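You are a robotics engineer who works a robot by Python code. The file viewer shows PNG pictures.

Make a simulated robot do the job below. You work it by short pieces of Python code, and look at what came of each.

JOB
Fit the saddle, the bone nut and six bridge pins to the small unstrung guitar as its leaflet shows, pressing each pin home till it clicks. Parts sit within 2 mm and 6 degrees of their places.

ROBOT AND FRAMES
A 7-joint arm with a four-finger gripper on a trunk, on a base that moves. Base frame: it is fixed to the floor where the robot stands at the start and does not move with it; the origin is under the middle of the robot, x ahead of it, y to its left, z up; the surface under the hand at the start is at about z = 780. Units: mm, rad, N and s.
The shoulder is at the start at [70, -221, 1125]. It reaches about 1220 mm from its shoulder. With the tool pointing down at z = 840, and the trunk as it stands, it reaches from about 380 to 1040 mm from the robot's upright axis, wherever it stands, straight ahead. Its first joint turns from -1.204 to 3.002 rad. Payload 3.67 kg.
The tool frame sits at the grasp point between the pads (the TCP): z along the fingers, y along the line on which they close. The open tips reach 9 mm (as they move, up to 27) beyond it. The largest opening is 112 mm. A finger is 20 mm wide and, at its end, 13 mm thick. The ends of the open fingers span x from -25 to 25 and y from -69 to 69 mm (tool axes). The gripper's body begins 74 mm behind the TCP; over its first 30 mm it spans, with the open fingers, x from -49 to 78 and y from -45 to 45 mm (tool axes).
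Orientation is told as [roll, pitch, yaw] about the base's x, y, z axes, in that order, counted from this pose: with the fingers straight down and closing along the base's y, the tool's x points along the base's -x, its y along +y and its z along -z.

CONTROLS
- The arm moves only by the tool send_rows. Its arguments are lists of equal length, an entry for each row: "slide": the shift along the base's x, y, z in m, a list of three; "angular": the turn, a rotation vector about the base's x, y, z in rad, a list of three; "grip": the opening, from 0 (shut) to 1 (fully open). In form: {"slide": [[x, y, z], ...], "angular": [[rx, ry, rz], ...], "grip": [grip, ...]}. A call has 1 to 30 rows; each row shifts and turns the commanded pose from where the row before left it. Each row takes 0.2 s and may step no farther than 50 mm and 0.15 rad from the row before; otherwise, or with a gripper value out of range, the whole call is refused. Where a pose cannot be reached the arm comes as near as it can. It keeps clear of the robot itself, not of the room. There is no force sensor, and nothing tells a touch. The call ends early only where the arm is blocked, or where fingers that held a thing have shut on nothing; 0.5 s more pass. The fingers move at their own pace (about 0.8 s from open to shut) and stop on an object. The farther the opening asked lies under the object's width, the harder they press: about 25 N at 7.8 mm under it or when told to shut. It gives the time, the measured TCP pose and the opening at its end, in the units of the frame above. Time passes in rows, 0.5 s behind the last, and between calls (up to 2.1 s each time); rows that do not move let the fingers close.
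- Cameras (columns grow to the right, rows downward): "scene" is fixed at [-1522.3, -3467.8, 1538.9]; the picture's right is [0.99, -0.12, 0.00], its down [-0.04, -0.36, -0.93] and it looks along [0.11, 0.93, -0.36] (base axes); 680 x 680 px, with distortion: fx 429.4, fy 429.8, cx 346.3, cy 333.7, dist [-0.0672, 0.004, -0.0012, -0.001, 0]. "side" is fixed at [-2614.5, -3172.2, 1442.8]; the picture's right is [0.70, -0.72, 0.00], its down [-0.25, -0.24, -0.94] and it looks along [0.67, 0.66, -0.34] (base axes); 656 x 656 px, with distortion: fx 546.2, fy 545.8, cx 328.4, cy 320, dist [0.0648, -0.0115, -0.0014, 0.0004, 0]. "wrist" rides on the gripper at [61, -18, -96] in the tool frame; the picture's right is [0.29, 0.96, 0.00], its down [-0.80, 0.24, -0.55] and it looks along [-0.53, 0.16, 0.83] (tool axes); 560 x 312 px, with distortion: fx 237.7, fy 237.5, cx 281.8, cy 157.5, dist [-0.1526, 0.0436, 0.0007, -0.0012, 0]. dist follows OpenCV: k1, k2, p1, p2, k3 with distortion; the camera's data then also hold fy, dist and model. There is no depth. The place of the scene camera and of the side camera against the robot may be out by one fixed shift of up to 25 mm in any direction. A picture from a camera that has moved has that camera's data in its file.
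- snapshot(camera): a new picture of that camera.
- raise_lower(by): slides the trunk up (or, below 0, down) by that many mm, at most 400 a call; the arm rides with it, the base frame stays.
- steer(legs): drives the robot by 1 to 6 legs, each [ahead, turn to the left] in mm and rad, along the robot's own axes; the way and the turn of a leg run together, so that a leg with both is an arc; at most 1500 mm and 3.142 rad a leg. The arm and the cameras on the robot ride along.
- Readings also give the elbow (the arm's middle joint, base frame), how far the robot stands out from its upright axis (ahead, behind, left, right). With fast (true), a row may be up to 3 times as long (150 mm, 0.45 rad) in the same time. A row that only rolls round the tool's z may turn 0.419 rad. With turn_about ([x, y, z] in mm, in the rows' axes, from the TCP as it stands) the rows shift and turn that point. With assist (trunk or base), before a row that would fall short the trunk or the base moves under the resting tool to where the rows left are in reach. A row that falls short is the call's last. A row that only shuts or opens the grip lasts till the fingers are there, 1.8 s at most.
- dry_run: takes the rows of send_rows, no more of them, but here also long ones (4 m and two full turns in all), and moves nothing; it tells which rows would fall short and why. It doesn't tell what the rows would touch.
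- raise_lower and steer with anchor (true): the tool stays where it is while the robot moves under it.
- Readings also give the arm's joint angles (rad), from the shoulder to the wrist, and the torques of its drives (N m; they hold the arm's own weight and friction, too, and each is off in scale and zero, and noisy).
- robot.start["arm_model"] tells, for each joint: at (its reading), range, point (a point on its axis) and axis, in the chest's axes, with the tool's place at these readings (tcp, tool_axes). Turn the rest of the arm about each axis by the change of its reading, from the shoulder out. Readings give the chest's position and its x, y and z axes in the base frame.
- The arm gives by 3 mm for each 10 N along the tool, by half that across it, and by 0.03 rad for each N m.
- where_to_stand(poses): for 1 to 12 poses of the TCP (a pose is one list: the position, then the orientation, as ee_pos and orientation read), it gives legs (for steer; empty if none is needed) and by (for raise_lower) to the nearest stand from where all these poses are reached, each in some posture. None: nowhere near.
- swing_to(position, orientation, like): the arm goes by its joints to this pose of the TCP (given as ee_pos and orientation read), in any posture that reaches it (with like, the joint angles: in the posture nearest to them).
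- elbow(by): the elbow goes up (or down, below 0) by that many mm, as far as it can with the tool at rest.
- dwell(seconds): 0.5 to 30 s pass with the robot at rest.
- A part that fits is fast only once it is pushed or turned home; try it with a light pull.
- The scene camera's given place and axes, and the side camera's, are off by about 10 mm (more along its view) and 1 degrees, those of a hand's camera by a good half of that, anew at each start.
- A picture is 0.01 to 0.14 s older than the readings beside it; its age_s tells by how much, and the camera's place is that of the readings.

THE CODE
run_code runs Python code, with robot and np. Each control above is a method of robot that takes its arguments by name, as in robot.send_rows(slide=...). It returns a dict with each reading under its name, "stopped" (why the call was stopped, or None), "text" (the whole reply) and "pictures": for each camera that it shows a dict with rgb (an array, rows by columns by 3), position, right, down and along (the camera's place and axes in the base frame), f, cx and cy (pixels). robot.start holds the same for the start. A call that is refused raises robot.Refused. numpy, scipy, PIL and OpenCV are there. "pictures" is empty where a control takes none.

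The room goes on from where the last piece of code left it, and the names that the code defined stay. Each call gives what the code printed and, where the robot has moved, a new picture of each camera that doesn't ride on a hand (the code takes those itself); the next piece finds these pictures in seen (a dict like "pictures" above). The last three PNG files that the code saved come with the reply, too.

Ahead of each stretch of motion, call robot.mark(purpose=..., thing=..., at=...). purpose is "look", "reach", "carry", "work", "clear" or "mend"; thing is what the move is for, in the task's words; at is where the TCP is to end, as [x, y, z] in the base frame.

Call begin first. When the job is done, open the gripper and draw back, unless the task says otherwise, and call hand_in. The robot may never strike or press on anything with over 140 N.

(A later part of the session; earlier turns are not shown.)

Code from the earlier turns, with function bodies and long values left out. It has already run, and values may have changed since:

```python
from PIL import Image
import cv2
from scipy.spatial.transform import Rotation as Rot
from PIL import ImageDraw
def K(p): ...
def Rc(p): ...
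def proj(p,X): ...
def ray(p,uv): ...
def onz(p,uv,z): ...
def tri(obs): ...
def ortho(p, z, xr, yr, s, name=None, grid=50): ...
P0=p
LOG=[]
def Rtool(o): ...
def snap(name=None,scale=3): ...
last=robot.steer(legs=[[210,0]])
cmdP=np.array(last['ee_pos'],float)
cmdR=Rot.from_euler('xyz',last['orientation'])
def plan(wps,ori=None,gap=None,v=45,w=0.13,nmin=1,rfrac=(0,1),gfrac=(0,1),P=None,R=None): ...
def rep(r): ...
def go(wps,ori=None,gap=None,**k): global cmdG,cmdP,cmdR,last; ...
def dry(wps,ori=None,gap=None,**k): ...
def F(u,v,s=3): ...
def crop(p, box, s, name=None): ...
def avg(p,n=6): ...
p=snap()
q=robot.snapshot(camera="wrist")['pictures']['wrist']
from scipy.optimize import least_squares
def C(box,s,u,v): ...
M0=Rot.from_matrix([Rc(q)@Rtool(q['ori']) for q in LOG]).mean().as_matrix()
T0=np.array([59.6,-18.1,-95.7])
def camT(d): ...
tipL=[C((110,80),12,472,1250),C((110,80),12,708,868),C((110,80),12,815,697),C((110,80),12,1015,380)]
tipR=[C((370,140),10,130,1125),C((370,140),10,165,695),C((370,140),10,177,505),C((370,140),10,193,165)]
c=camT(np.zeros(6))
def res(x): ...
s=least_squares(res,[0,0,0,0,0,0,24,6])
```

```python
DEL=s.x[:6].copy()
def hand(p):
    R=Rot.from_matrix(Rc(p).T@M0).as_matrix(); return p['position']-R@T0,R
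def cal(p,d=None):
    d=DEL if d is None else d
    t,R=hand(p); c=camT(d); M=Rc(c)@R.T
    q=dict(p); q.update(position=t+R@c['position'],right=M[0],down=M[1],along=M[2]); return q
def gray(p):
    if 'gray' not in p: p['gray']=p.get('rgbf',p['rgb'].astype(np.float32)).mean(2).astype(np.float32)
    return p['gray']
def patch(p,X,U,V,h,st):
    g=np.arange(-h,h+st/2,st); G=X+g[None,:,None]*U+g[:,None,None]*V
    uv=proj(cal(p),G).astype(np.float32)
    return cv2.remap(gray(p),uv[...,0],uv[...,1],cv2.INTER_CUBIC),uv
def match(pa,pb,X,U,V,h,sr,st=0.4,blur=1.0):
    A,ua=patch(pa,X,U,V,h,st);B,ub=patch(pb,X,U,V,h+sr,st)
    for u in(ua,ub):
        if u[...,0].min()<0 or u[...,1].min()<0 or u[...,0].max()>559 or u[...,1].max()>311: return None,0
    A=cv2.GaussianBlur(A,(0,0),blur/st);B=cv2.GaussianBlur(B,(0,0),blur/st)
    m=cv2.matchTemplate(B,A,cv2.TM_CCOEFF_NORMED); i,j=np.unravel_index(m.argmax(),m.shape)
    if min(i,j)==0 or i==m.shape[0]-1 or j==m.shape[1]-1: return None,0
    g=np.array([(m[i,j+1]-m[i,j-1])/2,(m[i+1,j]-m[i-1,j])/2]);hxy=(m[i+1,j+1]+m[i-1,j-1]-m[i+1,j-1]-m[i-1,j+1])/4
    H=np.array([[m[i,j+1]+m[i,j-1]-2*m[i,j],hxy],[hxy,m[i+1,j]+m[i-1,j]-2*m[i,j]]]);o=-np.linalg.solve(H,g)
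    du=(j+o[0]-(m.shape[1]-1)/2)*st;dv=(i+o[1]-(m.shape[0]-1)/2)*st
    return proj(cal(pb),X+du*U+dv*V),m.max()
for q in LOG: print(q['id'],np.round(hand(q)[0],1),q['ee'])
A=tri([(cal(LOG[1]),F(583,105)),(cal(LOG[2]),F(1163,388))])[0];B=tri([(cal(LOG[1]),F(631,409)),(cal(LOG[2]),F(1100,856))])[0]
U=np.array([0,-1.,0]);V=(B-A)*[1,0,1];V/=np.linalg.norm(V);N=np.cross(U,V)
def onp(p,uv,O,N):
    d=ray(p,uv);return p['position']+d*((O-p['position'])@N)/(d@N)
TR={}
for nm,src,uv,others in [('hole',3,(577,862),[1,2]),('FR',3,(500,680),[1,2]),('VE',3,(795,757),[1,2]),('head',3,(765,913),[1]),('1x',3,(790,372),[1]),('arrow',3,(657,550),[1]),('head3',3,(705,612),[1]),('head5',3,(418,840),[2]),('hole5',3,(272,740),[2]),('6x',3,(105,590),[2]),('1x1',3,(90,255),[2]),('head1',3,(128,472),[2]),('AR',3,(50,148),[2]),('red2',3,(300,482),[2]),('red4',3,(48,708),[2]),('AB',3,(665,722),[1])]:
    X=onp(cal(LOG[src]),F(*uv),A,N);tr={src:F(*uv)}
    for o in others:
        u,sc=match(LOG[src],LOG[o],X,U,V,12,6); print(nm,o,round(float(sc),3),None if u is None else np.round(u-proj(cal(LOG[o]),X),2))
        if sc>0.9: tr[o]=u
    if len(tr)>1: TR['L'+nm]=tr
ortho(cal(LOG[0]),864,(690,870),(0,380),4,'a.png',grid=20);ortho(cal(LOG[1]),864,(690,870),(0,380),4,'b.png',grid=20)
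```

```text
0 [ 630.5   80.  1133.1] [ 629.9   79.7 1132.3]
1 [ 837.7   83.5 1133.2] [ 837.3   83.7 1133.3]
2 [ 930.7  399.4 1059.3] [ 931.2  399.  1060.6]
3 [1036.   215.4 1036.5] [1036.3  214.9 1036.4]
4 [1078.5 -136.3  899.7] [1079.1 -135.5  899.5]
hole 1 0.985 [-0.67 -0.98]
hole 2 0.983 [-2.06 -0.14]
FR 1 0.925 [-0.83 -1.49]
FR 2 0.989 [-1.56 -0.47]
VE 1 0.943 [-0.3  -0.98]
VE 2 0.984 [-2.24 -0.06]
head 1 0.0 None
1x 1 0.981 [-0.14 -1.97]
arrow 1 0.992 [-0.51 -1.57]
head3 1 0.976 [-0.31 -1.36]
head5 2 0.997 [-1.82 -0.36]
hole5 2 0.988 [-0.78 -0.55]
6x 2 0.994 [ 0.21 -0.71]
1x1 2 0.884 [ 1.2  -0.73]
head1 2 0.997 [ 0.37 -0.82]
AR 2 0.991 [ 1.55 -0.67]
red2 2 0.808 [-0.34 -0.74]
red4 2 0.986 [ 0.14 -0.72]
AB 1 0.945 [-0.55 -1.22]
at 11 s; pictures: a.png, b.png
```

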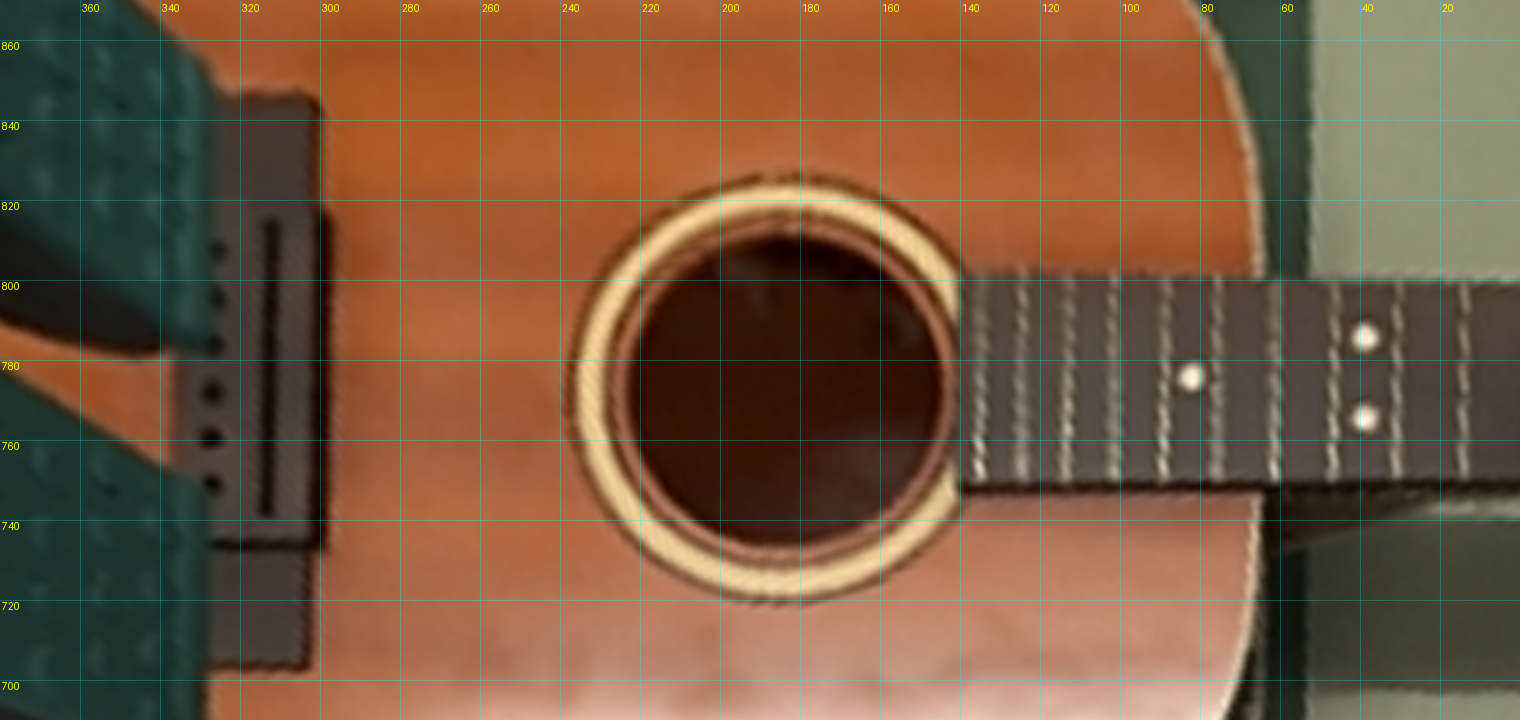

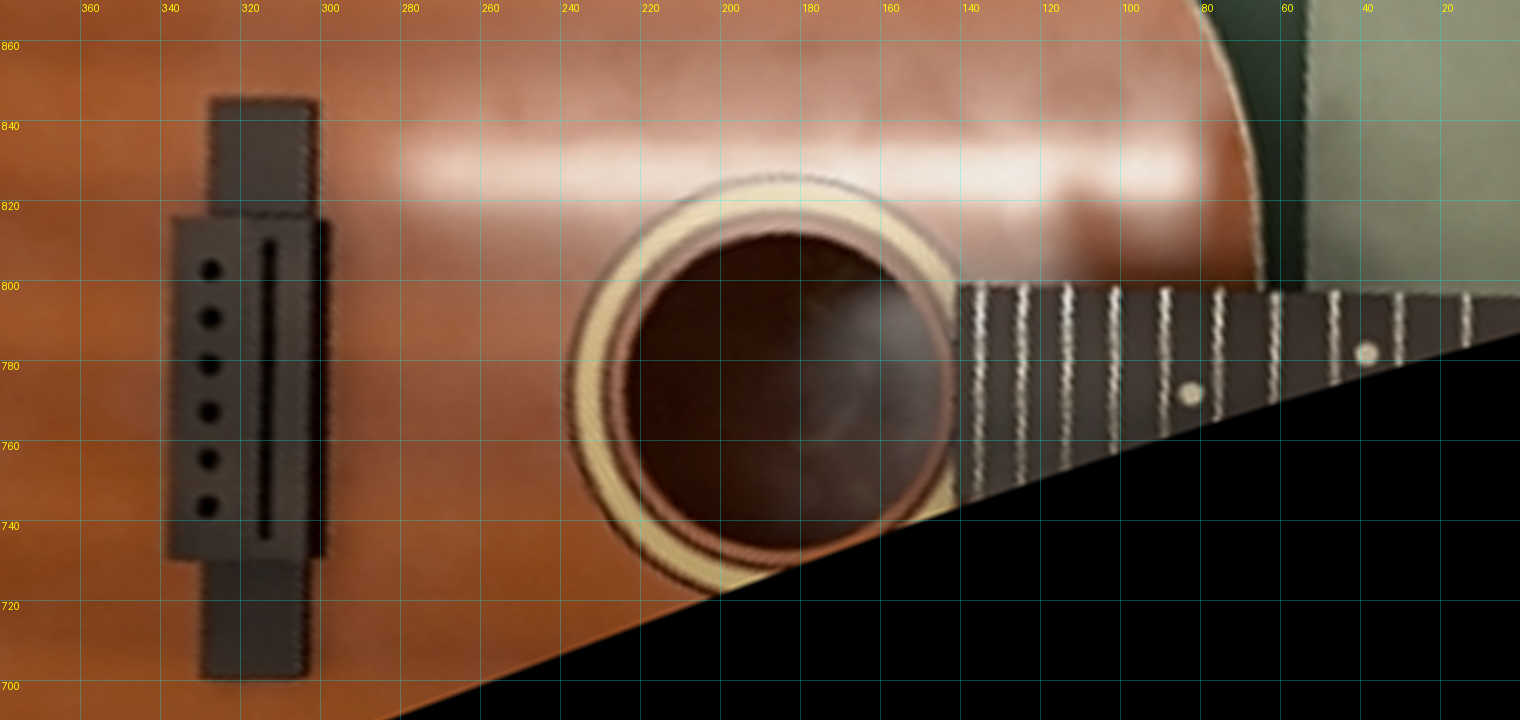

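```python
EX=np.array([1.,0,0]);EY=np.array([0,1.,0]);EZ=np.array([0,0,1.])
def blob(p,X,r,sign=-1,st=0.1,sr=2.0):
    # centre of a disc of radius r on the horizontal plane through X
    B,_=patch(p,np.array(X,float),EX,EY,r*1.7+sr,st)
    g=np.arange(-round(r*1.7/st),round(r*1.7/st)+1)*st; rr=np.hypot(*np.meshgrid(g,g))
    T=1/(1+np.exp((rr-r)/0.3)); W=(rr<r*1.7); T=(T-T[W].mean())*W*sign
    m=cv2.matchTemplate(B,T.astype(np.float32),cv2.TM_CCORR); i,j=np.unravel_index(m.argmax(),m.shape)
    o=-(r*1.7+sr)-g[0]
    return proj(cal(p),np.array(X,float)+(o+j*st)*EX+(o+i*st)*EY)
for k,x in enumerate([743.3,755.1,767,778.9,790.7,802.5]):
    X=onz(cal(LOG[1]),proj(cal(LOG[1]),[x,328,864]),874)
    TR['h%d'%k]={i:blob(LOG[i],X,2.8) for i in ((0,1) if k in(1,2) else (1,))}
for k,X in enumerate([(772,82,871),(782,39,871)]): TR['d%d'%k]={i:blob(LOG[i],X,3,1) for i in (0,1)}
FING=[(111.8,9,tipL+tipR)]
def BA(sig_t=0.15,sig_r=0.0004,verbose=True):
    global DEL,PTS,FZ
    names=[n for n in TR if len(TR[n])>1]; ids=sorted({i for n in names for i in TR[n]})
    X0=[tri([(cal(LOG[i]),u) for i,u in TR[n].items()])[0] for n in names]
    nf=len(FING); o1=8+nf; o2=o1+6*len(ids)
    idx={i:[k for k,n in enumerate(names) if i in TR[n]] for i in ids}
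    obs={i:np.array([TR[names[k]][i] for k in idx[i]]) for i in ids}
    def res(x):
        r=[];c=camT(x[:6]);a,b=x[6:8]
        for k,(g,z,uv) in enumerate(FING):
            X=np.array([[xx,s*g/2,x[8+k]] for s in(1,-1) for xx in(a,b,-b,-a)])
            r+=[(proj(c,Xi)-u)/0.4 for Xi,u in zip(X,uv) if u is not None]
        r.append([(x[8]-9)/0.5])
        P=x[o2:].reshape(-1,3)
        for k,i in enumerate(ids):
            e=x[o1+6*k:o1+6*k+6]; r.append(e)
            r.append(((proj(cal(LOG[i],x[:6]+e*np.r_[[sig_t]*3,[sig_r]*3]),P[idx[i]])-obs[i])/0.2).ravel())
        return np.concatenate(r)
    x0=np.r_[DEL,24.7,4.9,[f[1] for f in FING],np.zeros(6*len(ids)),np.ravel(X0)]
    s=least_squares(res,x0,loss='soft_l1',x_scale='jac')
    sd=np.sqrt(np.diag(np.linalg.inv(s.jac.T@s.jac)))
    DEL=s.x[:6].copy();PTS=dict(zip(names,s.x[o2:].reshape(-1,3)));FZ=s.x[8:o1]
    print('DEL',np.round(s.x[:o1],4),'\nsd',np.round(sd[:o1],4),'rms',np.sqrt(np.mean(s.fun**2)))
    print('pose dev',np.round(np.abs(s.x[o1:o2].reshape(-1,6)).max(1),1))
    if verbose:
        for k,n in enumerate(names):
            if verbose is True or n[0] in verbose: print(n,np.round(PTS[n],2),np.round(sd[o2+3*k:o2+3*k+3],2),{i:np.round(proj(cal(LOG[i]),PTS[n])-u,2).tolist() for i,u in TR[n].items()})
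BA()
crop(LOG[4],(190,115,390,300),7,'a.png');crop(LOG[3],(455,270,560,312),12,'b.png');crop(LOG[0],(370,90,430,135),18,'c.png')
```

```text
DEL [-5.91920e+00 -1.46080e+00  3.81140e+00 -1.30000e-03 -4.40000e-03
 -7.10000e-03  2.47812e+01  4.92610e+00  8.87470e+00] 
sd [0.1916 0.1995 0.5458 0.0014 0.0014 0.001  0.1294 0.1275 0.5065] rms 0.35796728835181946
pose dev [0.3 1.2 0.5 0.5]
Lhole [1031.4   290.06  838.15] [0.54 0.38 0.82] {3: [-0.12, 0.1], 1: [0.18, 0.18], 2: [-0.0, -0.22]}
LFR [1064.67  321.65  895.64] [0.52 0.36 0.73] {3: [-0.17, 0.01], 1: [0.27, 0.2], 2: [-0.0, -0.13]}
LVE [1063.    218.54  894.48] [0.5  0.32 0.78] {3: [-0.1, 0.12], 1: [0.22, 0.09], 2: [-0.05, -0.19]}
L1x [1121.92  237.28  998.25] [1.52 0.45 1.15] {3: [-0.08, -0.04], 1: [0.16, 0.19]}
Larrow [1093.04  270.27  946.02] [1.49 0.78 1.78] {3: [-0.12, 0.02], 1: [0.2, 0.1]}
Lhead3 [1084.08  252.8   932.36] [1.12 0.52 1.53] {3: [-0.09, 0.02], 1: [0.16, 0.13]}
Lhead5 [1025.46  355.93  827.34] [0.58 0.43 0.86] {3: [-0.12, 0.08], 2: [-0.0, -0.14]}
Lhole5 [1038.24  423.36  847.45] [0.62 0.49 0.84] {3: [-0.14, 0.06], 2: [0.0, -0.12]}
L6x [1061.2   504.71  885.97] [0.67 0.61 0.82] {3: [-0.18, -0.01], 2: [0.01, -0.05]}
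Lhead1 [1086.94  488.94  931.17] [0.66 0.55 0.73] {3: [-0.18, -0.09], 2: [-0.0, 0.03]}
LAR [1144.44  517.84 1030.17] [0.72 0.6  0.64] {3: [-0.21, -0.18], 2: [-0.02, 0.1]}
Lred4 [1030.68  539.28  832.14] [0.72 0.74 0.98] {3: [-0.21, 0.01], 2: [0.02, -0.05]}
LAB [1064.34  262.1   895.77] [0.87 0.53 1.55] {3: [-0.12, 0.04], 1: [0.21, 0.09]}
h1 [758.66 321.72 875.17] [0.49 0.99 1.34] {0: [-0.24, -0.14], 1: [0.37, 0.15]}
h2 [770.1  321.75 874.93] [0.48 0.9  1.27] {0: [-0.13, -0.09], 1: [0.29, 0.12]}
d0 [774.79  83.06 872.61] [0.44 0.39 1.15] {0: [0.02, -0.02], 1: [0.15, 0.07]}
d1 [784.48  40.38 872.6 ] [0.44 0.39 1.16] {0: [-0.02, -0.03], 1: [0.18, 0.09]}
at 11 s; pictures: a.png, b.png, c.png
```

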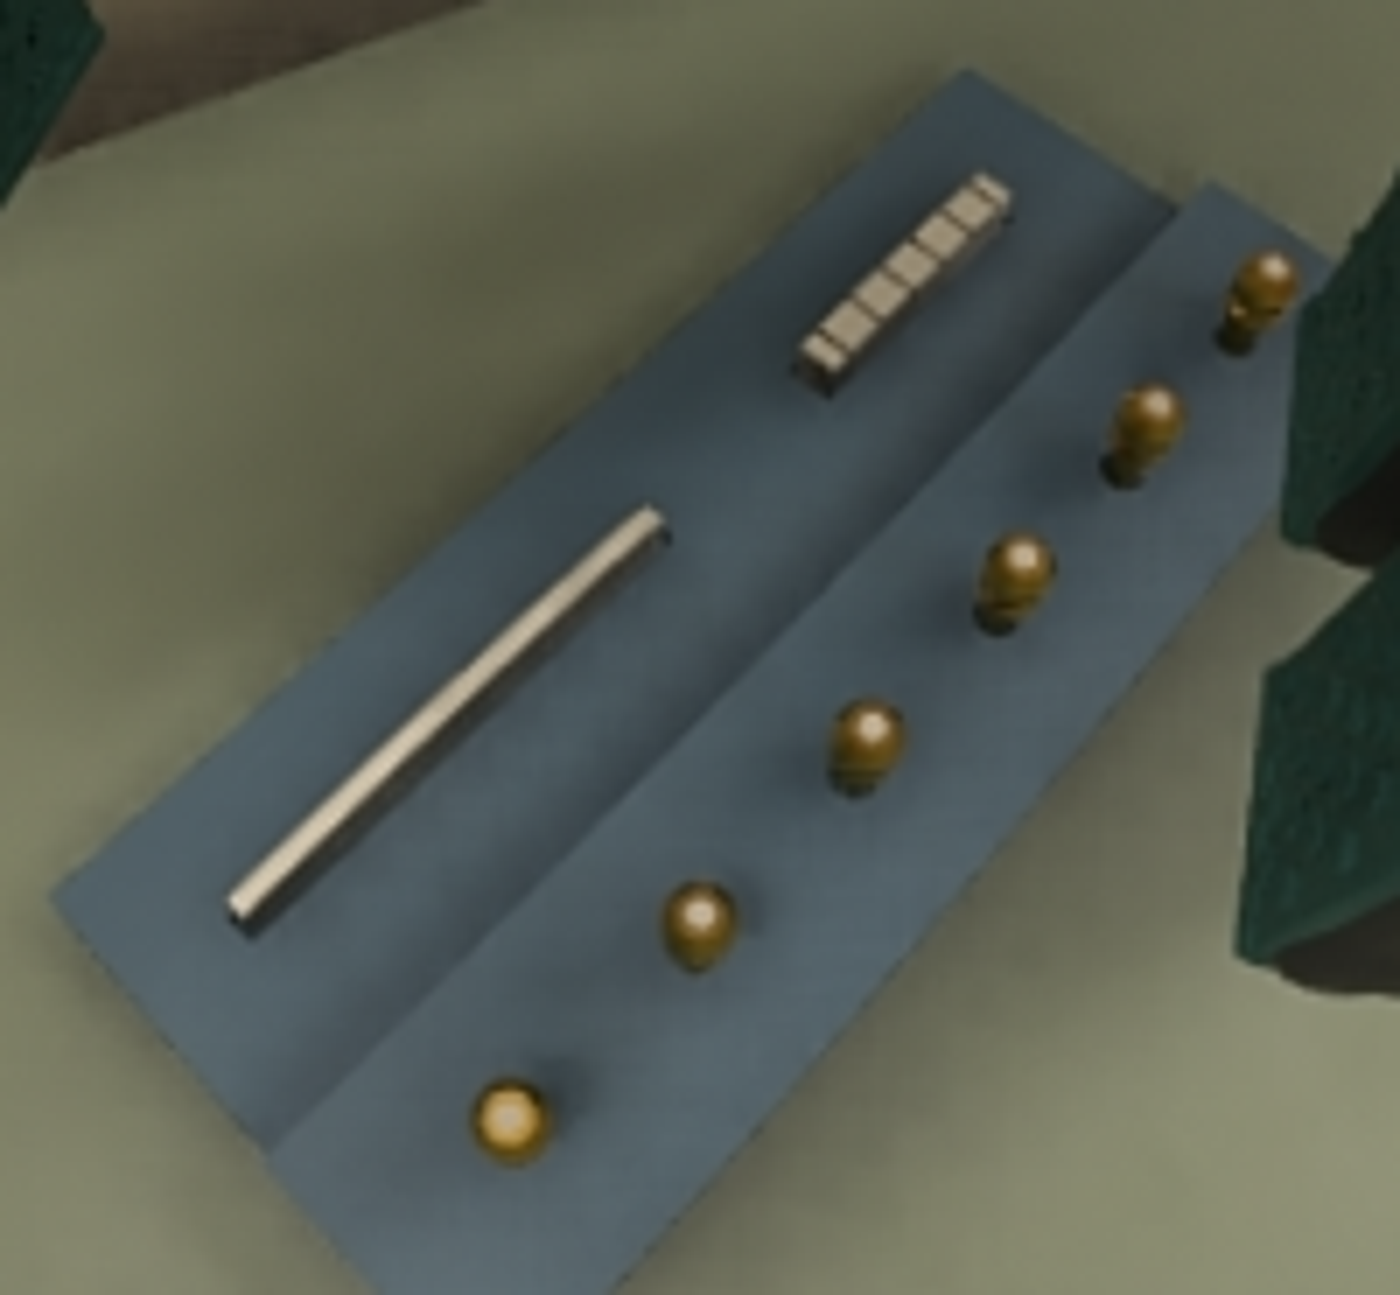

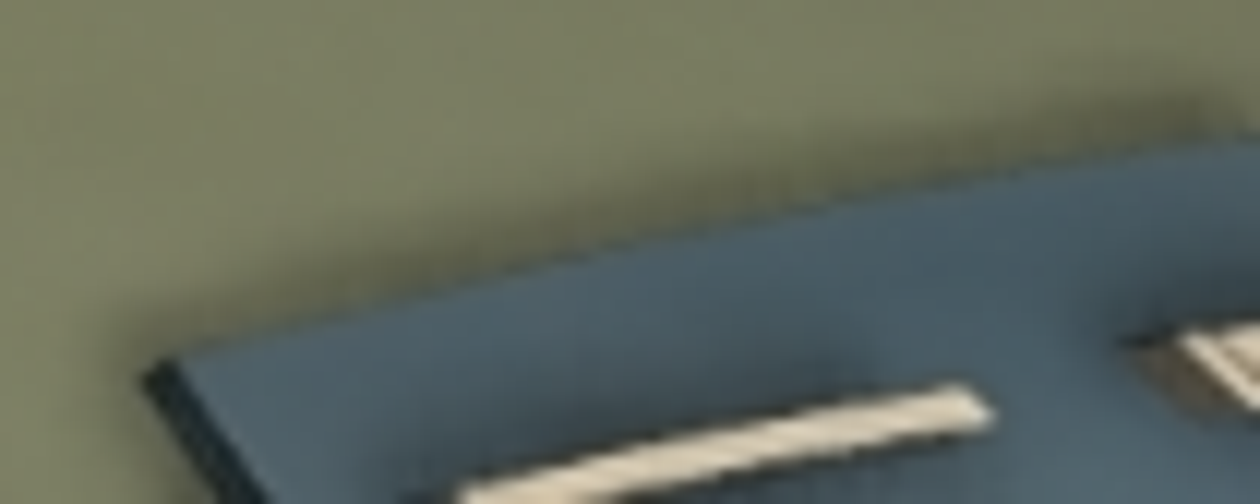

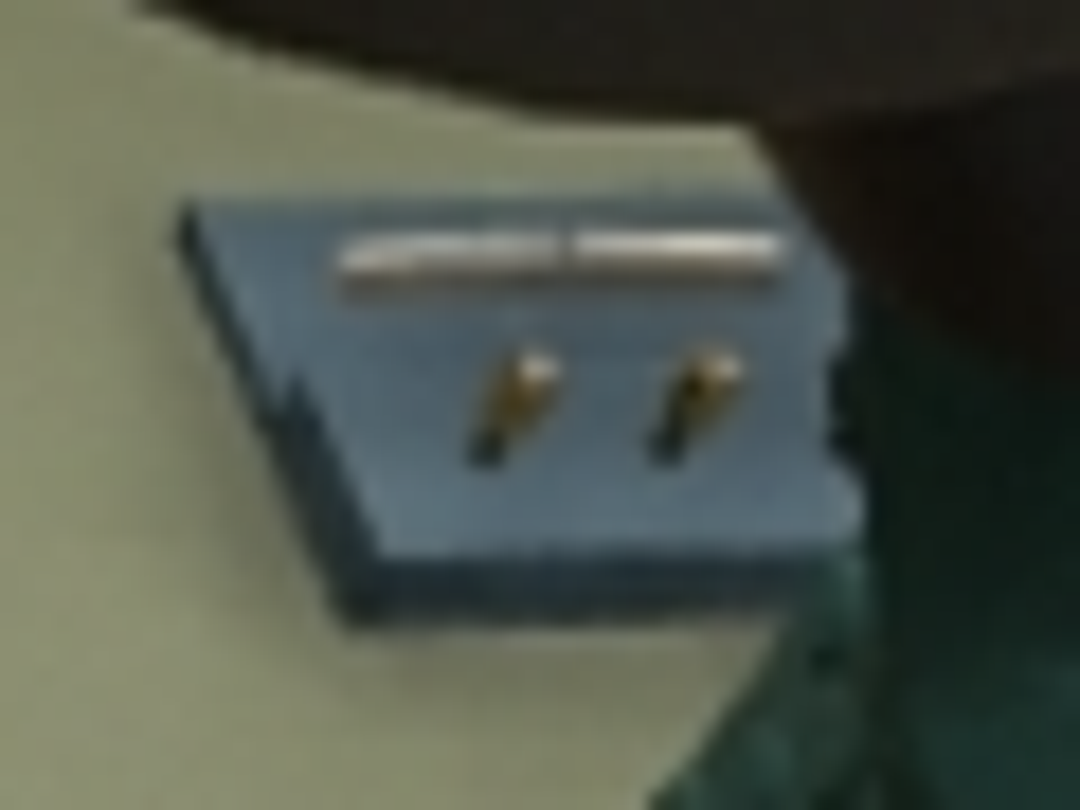

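```python
c4=lambda u,v:C((190,115),7,u,v);c3=lambda u,v:C((455,270),12,u,v);c0=lambda u,v:C((370,90),18,u,v)
TR['sA']={4:c4(234,913),0:c0(335,266)}
TR['sB']={4:c4(656,512),3:c3(978,400),0:c0(785,243)}
TR['tA']={4:c4(50,895),3:c3(170,355),0:c0(190,202)}
TR['nA']={4:c4(814,362),3:c3(1207,365)}
TR['tB']={4:c4(968,66)};TR['tC']={4:c4(1212,178)};TR['tD']={4:c4(268,1165),0:c0(296,368)}
TR['nB']={4:c4(997,183)}
for k,uv in enumerate([(511,1121),(700,919),(869,735),(1020,569),(1153,416),(1269,280)]): TR['p%d'%k]={4:c4(*uv)}
TR['p0'][0]=c0(530,385);TR['p1'][0]=c0(710,385)
BA(verbose='stnp')
```

```text
DEL [-6.02570e+00 -1.65390e+00  3.61970e+00 -1.50000e-03 -5.90000e-03
 -7.10000e-03  2.47556e+01  4.92220e+00  8.65640e+00] 
sd [0.1511 0.1748 0.6272 0.001  0.0011 0.0009 0.132  0.1211 0.6045] rms 0.4765920669479513
pose dev [0.5 0.8 0.5 0.4 0.4]
sA [1084.99  -90.58  789.87] [0.5  0.33 1.49] {4: [-0.15, 0.05], 0: [0.16, 0.1]}
sB [1109.53 -159.36  791.27] [0.53 0.38 1.28] {4: [-0.01, 0.08], 3: [-0.05, 0.03], 0: [0.01, -0.38]}
tA [1098.27  -69.5   784.58] [0.41 0.33 0.99] {4: [-0.2, -0.0], 3: [-0.03, 0.09], 0: [0.41, 0.2]}
nA [1120.69 -190.    790.2 ] [0.63 0.53 1.42] {4: [-0.04, 0.13], 3: [0.01, -0.11]}
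tD [1056.15  -84.58  794.  ] [0.35 0.35 1.48] {4: [-0.05, 0.07], 0: [-0.16, -0.17]}
p0 [1047.16 -111.14  809.25] [0.31 0.26 1.47] {4: [-0.18, 0.07], 0: [0.34, 0.13]}
p1 [1057.16 -138.01  807.78] [0.35 0.28 1.4 ] {4: [-0.15, 0.07], 0: [0.22, 0.06]}
at 11 s; pictures: none, as the robot has not moved
```

```python
def ori_of(R): return Rot.from_matrix(R@np.diag([-1.,1,-1])).as_euler('xyz')
def look(n=6,name='w.png'):
    p=snap();avg(p,n); p['cmd']=cmdP.copy(); p['cmdo']=cmdR.as_euler('xyz')
    t,R=hand(p); print('hand',np.round(t,2),np.round(ori_of(R),4),'err',np.round(t-cmdP,2),np.round(ori_of(R)-p['cmdo'],4))
    if name: crop(p,(0,0,560,312),3,name)
    return p
robot.mark(purpose="reach",thing="saddle",at=[1097,-125,836])
go([1095,-124.5,836],[0,0,-1.229],gap=22,v=20,w=0.1)
p=look()
```

```text
t 13.0 pos [1097.3, -124.8, 834.8] ori [0.003, 0.002, -1.231] gap 22.0 stopped None | err [ 2.3 -0.3 -1.2] tau [55.99, -0.01, 14.35, -7.24, 0.43, -0.07, -0.08]
pic 5
noise 1.7787532601303262
hand [1097.2  -123.78  834.8 ] [ 3.1000e-03  1.0000e-03 -1.2285e+00] err [ 2.2   0.72 -1.2 ] [0.0031 0.001  0.0005]
at 13 s; pictures: scene, side, w.png
```

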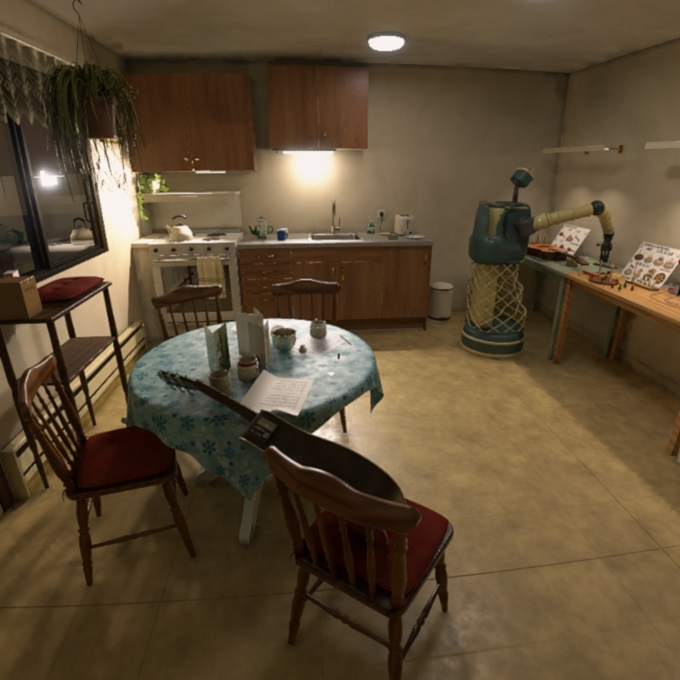

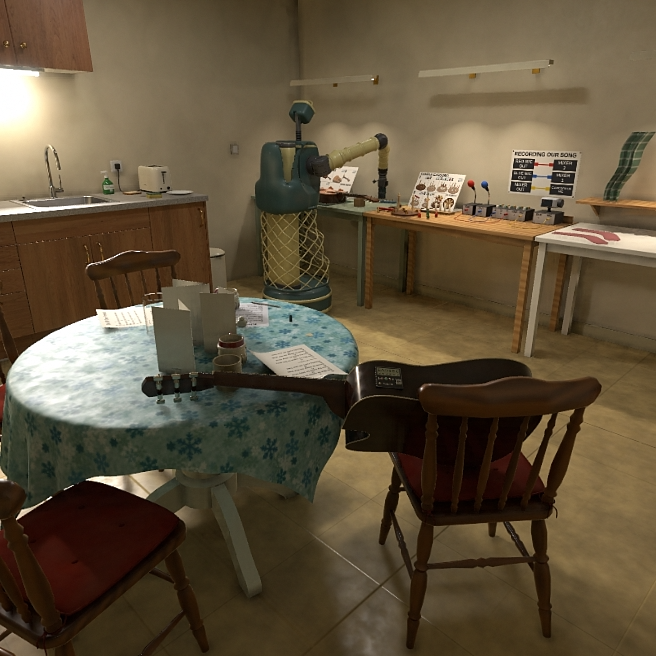

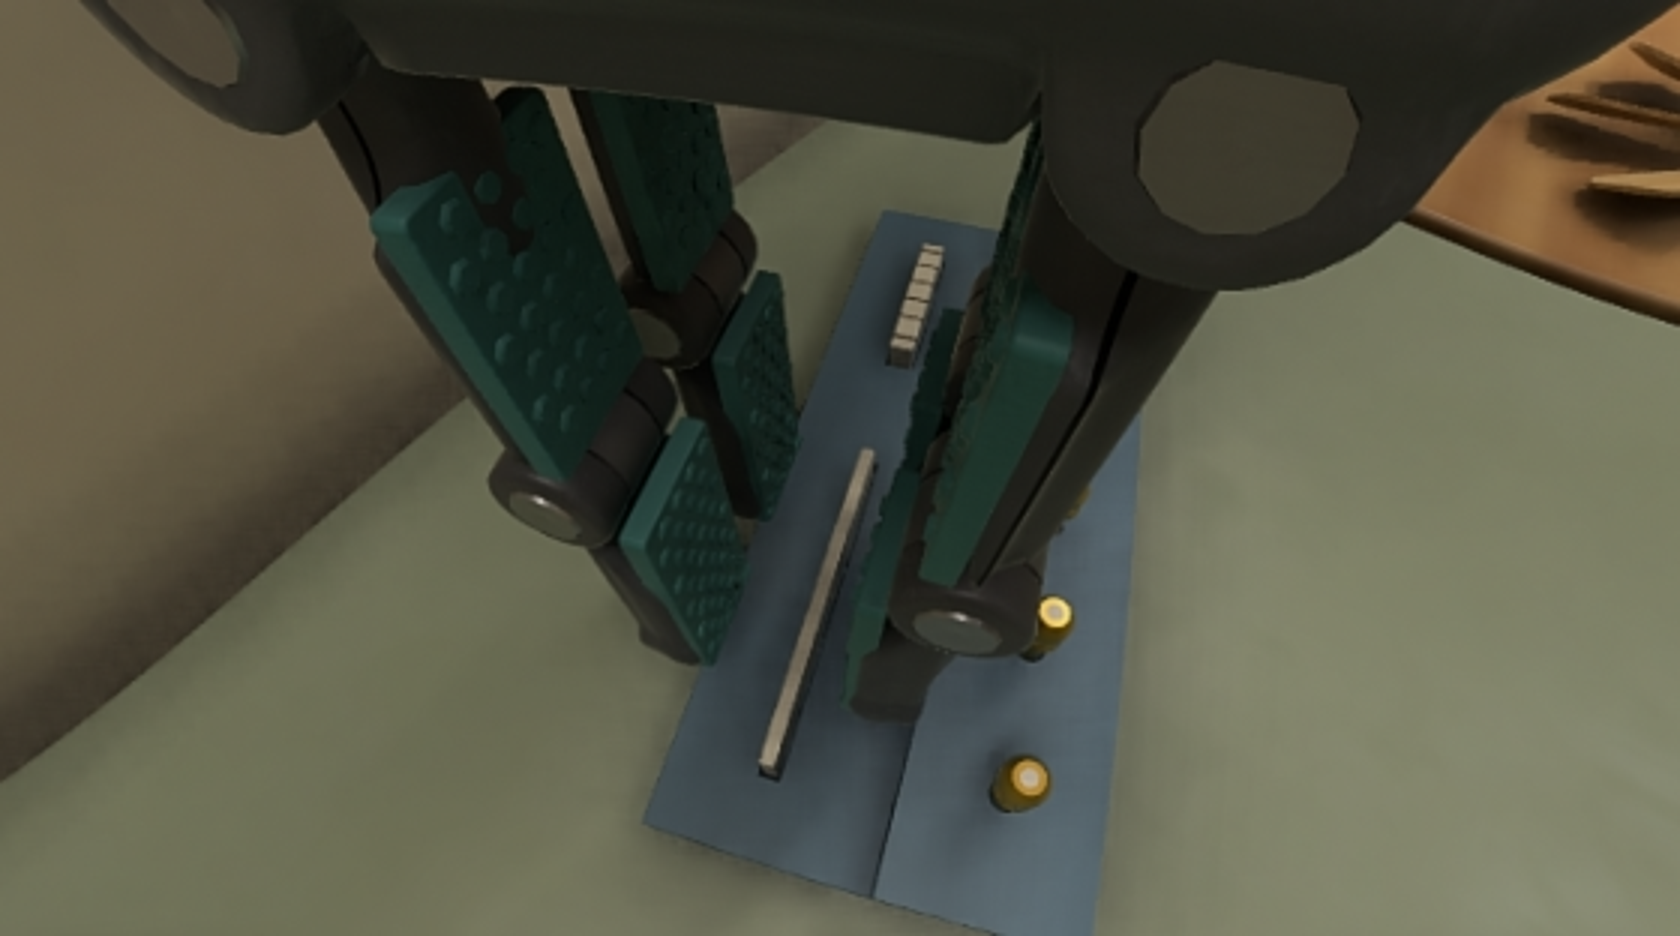

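```python
def cropg(p,box,s,name=None,gam=0.65,marks=None):
    a=p.get('rgbf',p['rgb'].astype(np.float32))[::-1,::-1][box[1]:box[3],box[0]:box[2]]
    a=cv2.resize(np.ascontiguousarray(a),None,fx=s,fy=s,interpolation=cv2.INTER_CUBIC)
    I=Image.fromarray((255*np.clip(a/255,0,1)**gam).astype(np.uint8))
    if marks is not None:
        D=ImageDraw.Draw(I)
        for uv in np.reshape(marks,(-1,2)):
            u=(559-uv[0]-box[0]+.5)*s-.5;v=(311-uv[1]-box[1]+.5)*s-.5
            D.ellipse([u-2,v-2,u+2,v+2],fill=(255,0,0))
    if name:I.save(name)
    return I
cropg(p,(205,170,365,305),9,'a.png');cropg(p,(235,60,335,185),10,'b.png')
```

```text
at 13 s; pictures: a.png, b.png
```

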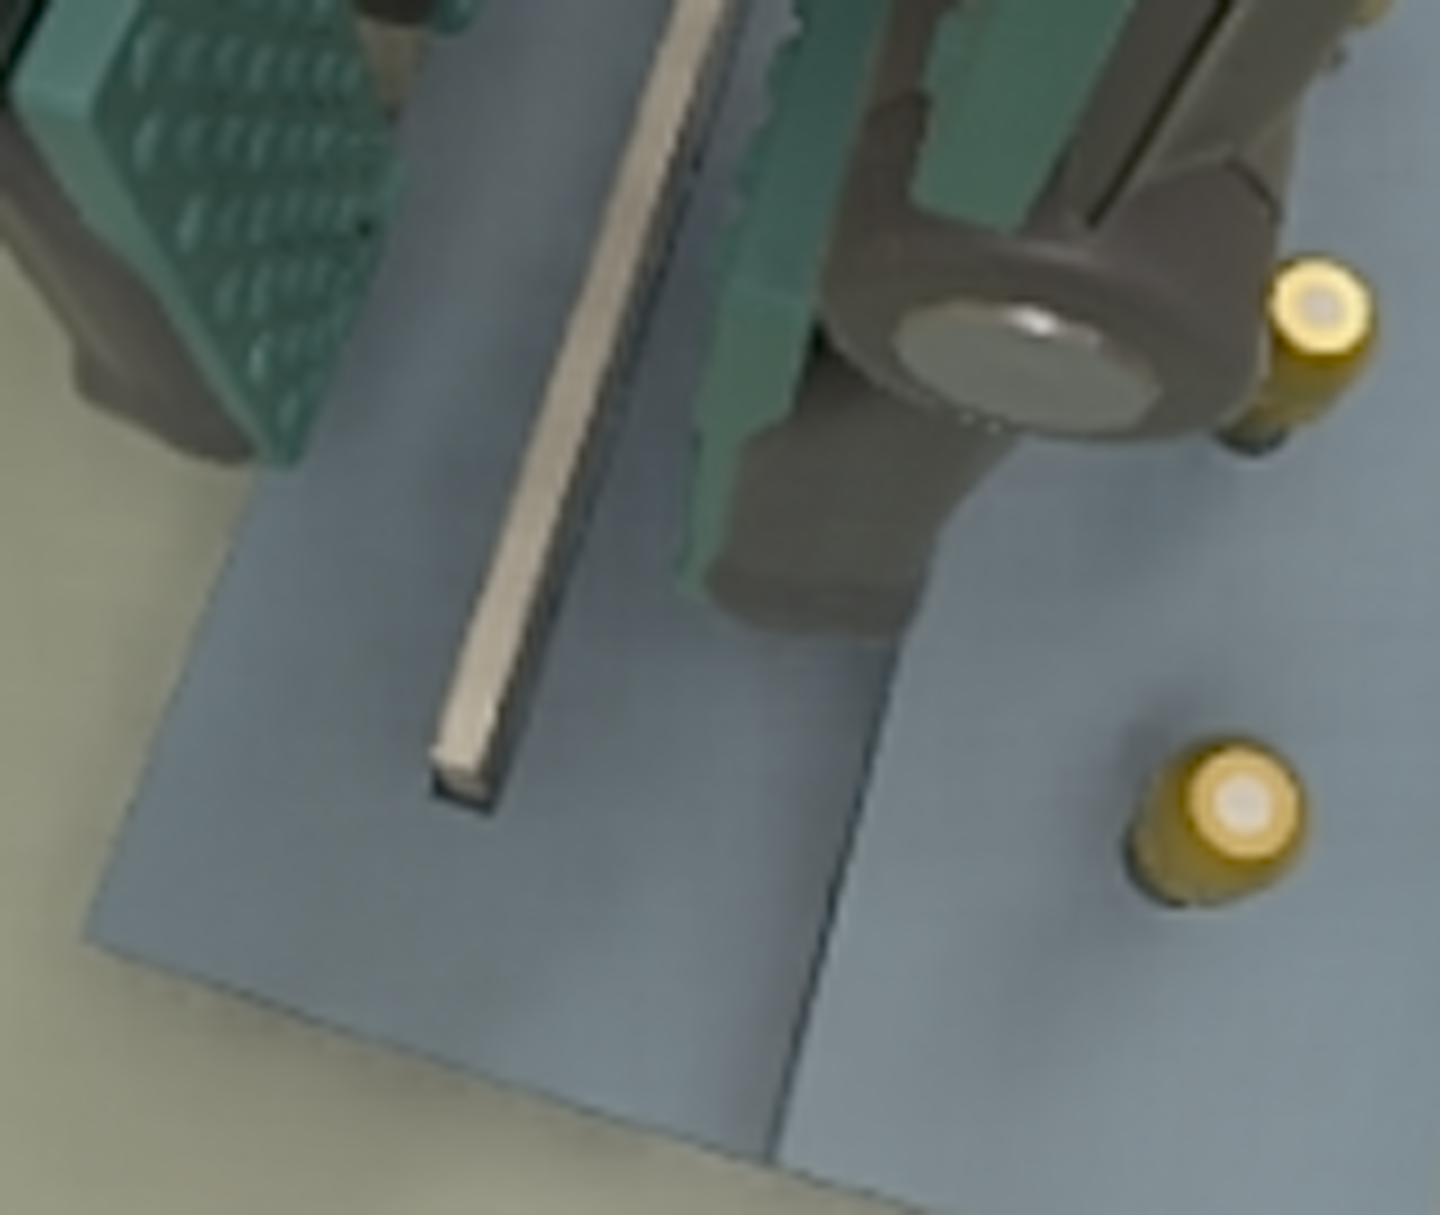

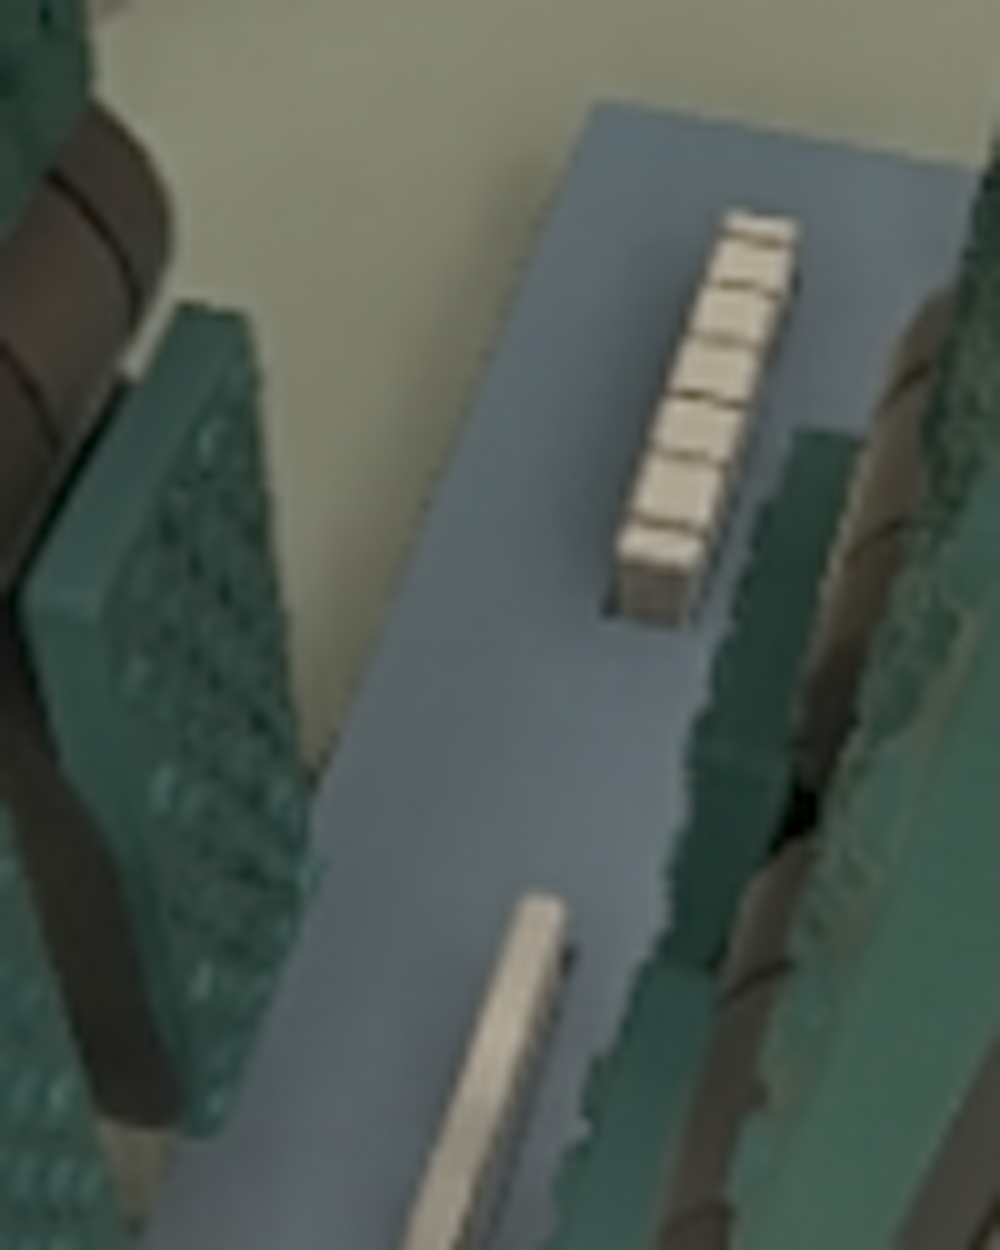

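```python
a5=lambda u,v:C((205,170),9,u,v);b5=lambda u,v:C((235,60),10,u,v)
TR['sA'][5]=a5(459,768);TR['sB'][5]=b5(546,892);TR['tA'][5]=a5(82,940);TR['tB'][5]=b5(598,98);TR['tD'][5]=a5(776,1165)
TR['nA'][5]=b5(657,562);TR['nB'][5]=b5(765,212)
del TR['p0'][0],TR['p1'][0]
TR['q0']={4:c4(510,1118),5:a5(1245,803)};TR['q1']={4:c4(700,913),5:a5(1321,304)}
FING.append((22.0,26.5,[a5(294,468),a5(414,165),b5(213,1138),b5(330,860),a5(674,590),None,None,None]))
BA(verbose='stnq')
c=camT(DEL)
for uv,x in zip(FING[1][2][:5],[24.75,4.9,-4.9,-24.75,24.75]):
    d=ray(c,uv);print(np.round(c['position']+d*(x-c['position'][0])/d[0],2))
t,R=hand(p)
for n in('sA','sB'):print(n,R.T@(PTS[n]-t))
print(onz(cal(p),a5(430,797),784.5),onz(cal(p),a5(492,817),784.5),onz(cal(p),b5(578,942),784.5))
```

```text
DEL [-5.97890e+00 -1.46130e+00  3.66390e+00 -1.30000e-03 -4.60000e-03
 -6.50000e-03  2.47596e+01  4.85410e+00  8.68990e+00  2.55316e+01] 
sd [0.1448 0.14   0.5977 0.001  0.0008 0.0008 0.1209 0.1054 0.5797 0.6579] rms 0.6431105653607198
pose dev [0.5 0.9 0.8 0.9 1.3 2.5]
sA [1084.58  -91.09  791.76] [0.46 0.27 1.83] {4: [-0.27, 0.33], 0: [-0.04, 0.35], 5: [-0.67, -0.41]}
sB [1109.28 -159.04  792.67] [0.45 0.38 1.03] {4: [0.29, 0.34], 3: [-0.24, 0.2], 0: [0.16, -0.17], 5: [-0.74, -0.35]}
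tA [1097.89  -69.36  785.56] [0.38 0.24 0.84] {4: [0.35, -0.23], 3: [-0.11, 0.03], 0: [0.58, 0.27], 5: [-0.8, 0.04]}
nA [1120.2  -189.47  791.87] [0.54 0.56 1.14] {4: [0.15, 0.37], 3: [-0.37, -0.04], 5: [-0.33, -0.48]}
tB [1160.44 -242.55  785.2 ] [0.78 0.89 1.24] {4: [0.18, 0.2], 5: [-0.41, -0.26]}
tD [1056.56  -84.29  793.65] [0.31 0.21 1.24] {4: [0.54, 0.32], 0: [0.23, -0.24], 5: [-0.88, -0.15]}
nB [1134.61 -229.4   792.37] [0.66 0.83 1.22] {4: [0.25, 0.38], 5: [-0.53, -0.37]}
q0 [1047.25 -111.1   813.27] [0.29 0.22 1.04] {4: [0.27, 0.3], 5: [-0.74, -0.27]}
q1 [1056.87 -137.38  813.73] [0.3  0.3  1.02] {4: [0.26, 0.16], 5: [-0.62, -0.25]}
[24.75 10.89 24.58]
[ 4.9  10.91 25.16]
[-4.9  11.36 26.09]
[-24.75  10.73  25.44]
[ 24.75 -11.22  26.22]
sA [34.98854601 -1.05756746 43.07055173]
sB [-37.30607929  -0.59129886  42.09425149]
[1086.67215735  -89.10948693  784.5       ] [1082.75211863  -90.49520664  784.5       ] [1108.51156781 -161.5312469   784.5       ]
at 13 s; pictures: none, as the robot has not moved
```

```python
def hand_raw(p):
    if 'h0' not in p:
        R=Rot.from_matrix(Rc(p).T@M0).as_matrix(); t=p['position']-R@T0
        if np.linalg.norm(t-p['ee'])<2.5:
            t=(t+p['ee'])/2; R=Rot.from_matrix([R,Rtool(p['ori'])]).mean().as_matrix()
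        else: print('readings differ',t-p['ee'])
        p['h0']=(t,R)
    return p['h0']
def hand(p): return p.get('hfix') or hand_raw(p)
def BA(sig_t=0.3,sig_r=0.0007,verbose=True):
    global DEL,PTS,FZ
    names=[n for n in TR if len(TR[n])>1]; ids=sorted({i for n in names for i in TR[n]})
    for i in ids: LOG[i].pop('hfix',None)
    X0=[tri([(cal(LOG[i]),u) for i,u in TR[n].items()])[0] for n in names]
    nf=len(FING); o1=8+nf; o2=o1+6*len(ids)
    idx={i:[k for k,n in enumerate(names) if i in TR[n]] for i in ids}
    obs={i:np.array([TR[names[k]][i] for k in idx[i]]) for i in ids}
    def hp(i,e):
        t,R=hand_raw(LOG[i]); return t+e[:3]*sig_t,Rot.from_rotvec(e[3:]*sig_r).as_matrix()@R
    def res(x):
        r=[];c=camT(x[:6]);a,b=x[6:8]
        for k,(g,z,uv) in enumerate(FING):
            X=proj(c,np.array([[xx,s*g/2,x[8+k]] for s in(1,-1) for xx in(a,b,-b,-a)]))
            r+=[(Xi-u)/0.4 for Xi,u in zip(X,uv) if u is not None]
        r.append([(x[8]-9)/0.5])
        P=x[o2:].reshape(-1,3)
        for k,i in enumerate(ids):
            e=x[o1+6*k:o1+6*k+6]; r.append(e); t,R=hp(i,e)
            r.append(((proj(c,(P[idx[i]]-t)@R)-obs[i])/0.2).ravel())
        return np.concatenate(r)
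    x0=np.r_[DEL,24.7,4.9,[f[1] for f in FING],np.zeros(6*len(ids)),np.ravel(X0)]
    s=least_squares(res,x0,loss='soft_l1',f_scale=2,x_scale='jac')
    sd=np.sqrt(np.diag(np.linalg.inv(s.jac.T@s.jac)))
    DEL=s.x[:6].copy();PTS=dict(zip(names,s.x[o2:].reshape(-1,3)));FZ=s.x[8:o1]
    for k,i in enumerate(ids): LOG[i]['hfix']=hp(i,s.x[o1+6*k:o1+6*k+6])
    print('DEL',np.round(s.x[:o1],4),'\nsd',np.round(sd[:o1],4),'rms',np.sqrt(np.mean(s.fun**2)))
    print('pose dev',np.round(np.abs(s.x[o1:o2].reshape(-1,6)).max(1),1))
    if verbose:
        for k,n in enumerate(names):
            if verbose is True or n[0] in verbose: print(n,np.round(PTS[n],2),np.round(sd[o2+3*k:o2+3*k+3],2),{i:np.round(proj(cal(LOG[i]),PTS[n])-u,2).tolist() for i,u in TR[n].items()})
np.set_printoptions(suppress=True,linewidth=200)
BA(verbose='stnqh')
t,R=hand(p);print(t,ori_of(R))
for n in('sA','sB','tA'):print(n,R.T@(PTS[n]-t))
```

```text
DEL [-5.815  -1.3993  3.6943 -0.0005 -0.0039 -0.0063 24.7987  4.8568  8.7011 25.5682] 
sd [0.1503 0.1433 0.5238 0.001  0.001  0.0008 0.1011 0.0977 0.5058 0.5806] rms 0.562073020341817
pose dev [0.8 1.1 1.3 0.9 0.7 0.7]
h1 [758.88 322.55 874.17] [0.45 0.91 1.35] {0: [-0.14, -0.08], 1: [0.11, 0.06]}
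h2 [770.36 322.54 873.99] [0.46 0.9  1.34] {0: [-0.05, -0.03], 1: [0.04, 0.02]}
sA [1084.76  -91.2   792.3 ] [0.36 0.27 1.27] {4: [-0.49, 0.12], 0: [-0.19, 0.37], 5: [0.12, -0.24]}
sB [1109.2  -158.81  793.53] [0.4  0.4  0.96] {4: [0.1, 0.07], 3: [-0.0, 0.14], 0: [0.06, -0.14], 5: [-0.16, -0.02]}
tA [1098.05  -69.61  786.09] [0.32 0.27 0.77] {4: [0.08, -0.39], 3: [0.02, -0.01], 0: [0.38, 0.27], 5: [-0.03, 0.26]}
nA [1120.05 -189.12  792.77] [0.49 0.58 1.06] {4: [-0.05, 0.09], 3: [-0.09, -0.12], 5: [0.18, -0.09]}
tB [1160.2  -242.2   785.91] [0.77 0.95 1.23] {4: [-0.05, -0.11], 5: [0.07, 0.06]}
tD [1056.85  -84.44  793.96] [0.27 0.25 1.  ] {4: [0.21, 0.11], 0: [0.09, -0.25], 5: [-0.12, 0.03]}
nB [1134.44 -229.01  793.08] [0.6  0.82 1.14] {4: [0.03, 0.06], 5: [-0.04, -0.04]}
q0 [1047.55 -111.11  813.75] [0.26 0.26 0.95] {4: [-0.02, 0.09], 5: [-0.02, -0.05]}
q1 [1057.1  -137.26  814.3 ] [0.26 0.33 0.94] {4: [0.0, -0.07], 5: [0.02, 0.04]}
[1097.10470583 -124.18373258  834.59593029] [ 0.00306253  0.00152815 -1.22963581]
sA [35.14989418 -0.72774943 42.34902959]
sB [-36.74385462  -0.31000663  41.01333447]
tA [51.03938579 19.00590571 48.64036644]
at 13 s; pictures: none, as the robot has not moved
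```

```python
robot.mark(purpose="reach",thing="saddle",at=[1097,-125,815])
go(cmdP+[-0.2,-0.9,-19.3],gap=14,v=7)
p=look(name=None)
cropg(p,(200,110,370,312),6,'a.png',marks=proj(cal(p),[PTS[n] for n in('sA','sB','tA','q0','q1','nA')]))
```

```text
t 14.3 pos [1096.6, -125.6, 816.7] ori [0.001, 0.003, -1.229] gap 13.4 stopped None | err [ 1.8 -0.2  0. ] tau [55.58, -0.1, 13.72, -6.76, 0.45, -0.02, 0.03]
pic 6
noise 3.376193481540662
hand [1096.88 -125.74  816.67] [ 0.0017  0.0032 -1.2287] err [ 2.08 -0.34 -0.03] [0.0017 0.0032 0.0003]
at 14 s; pictures: scene, side, a.png
```

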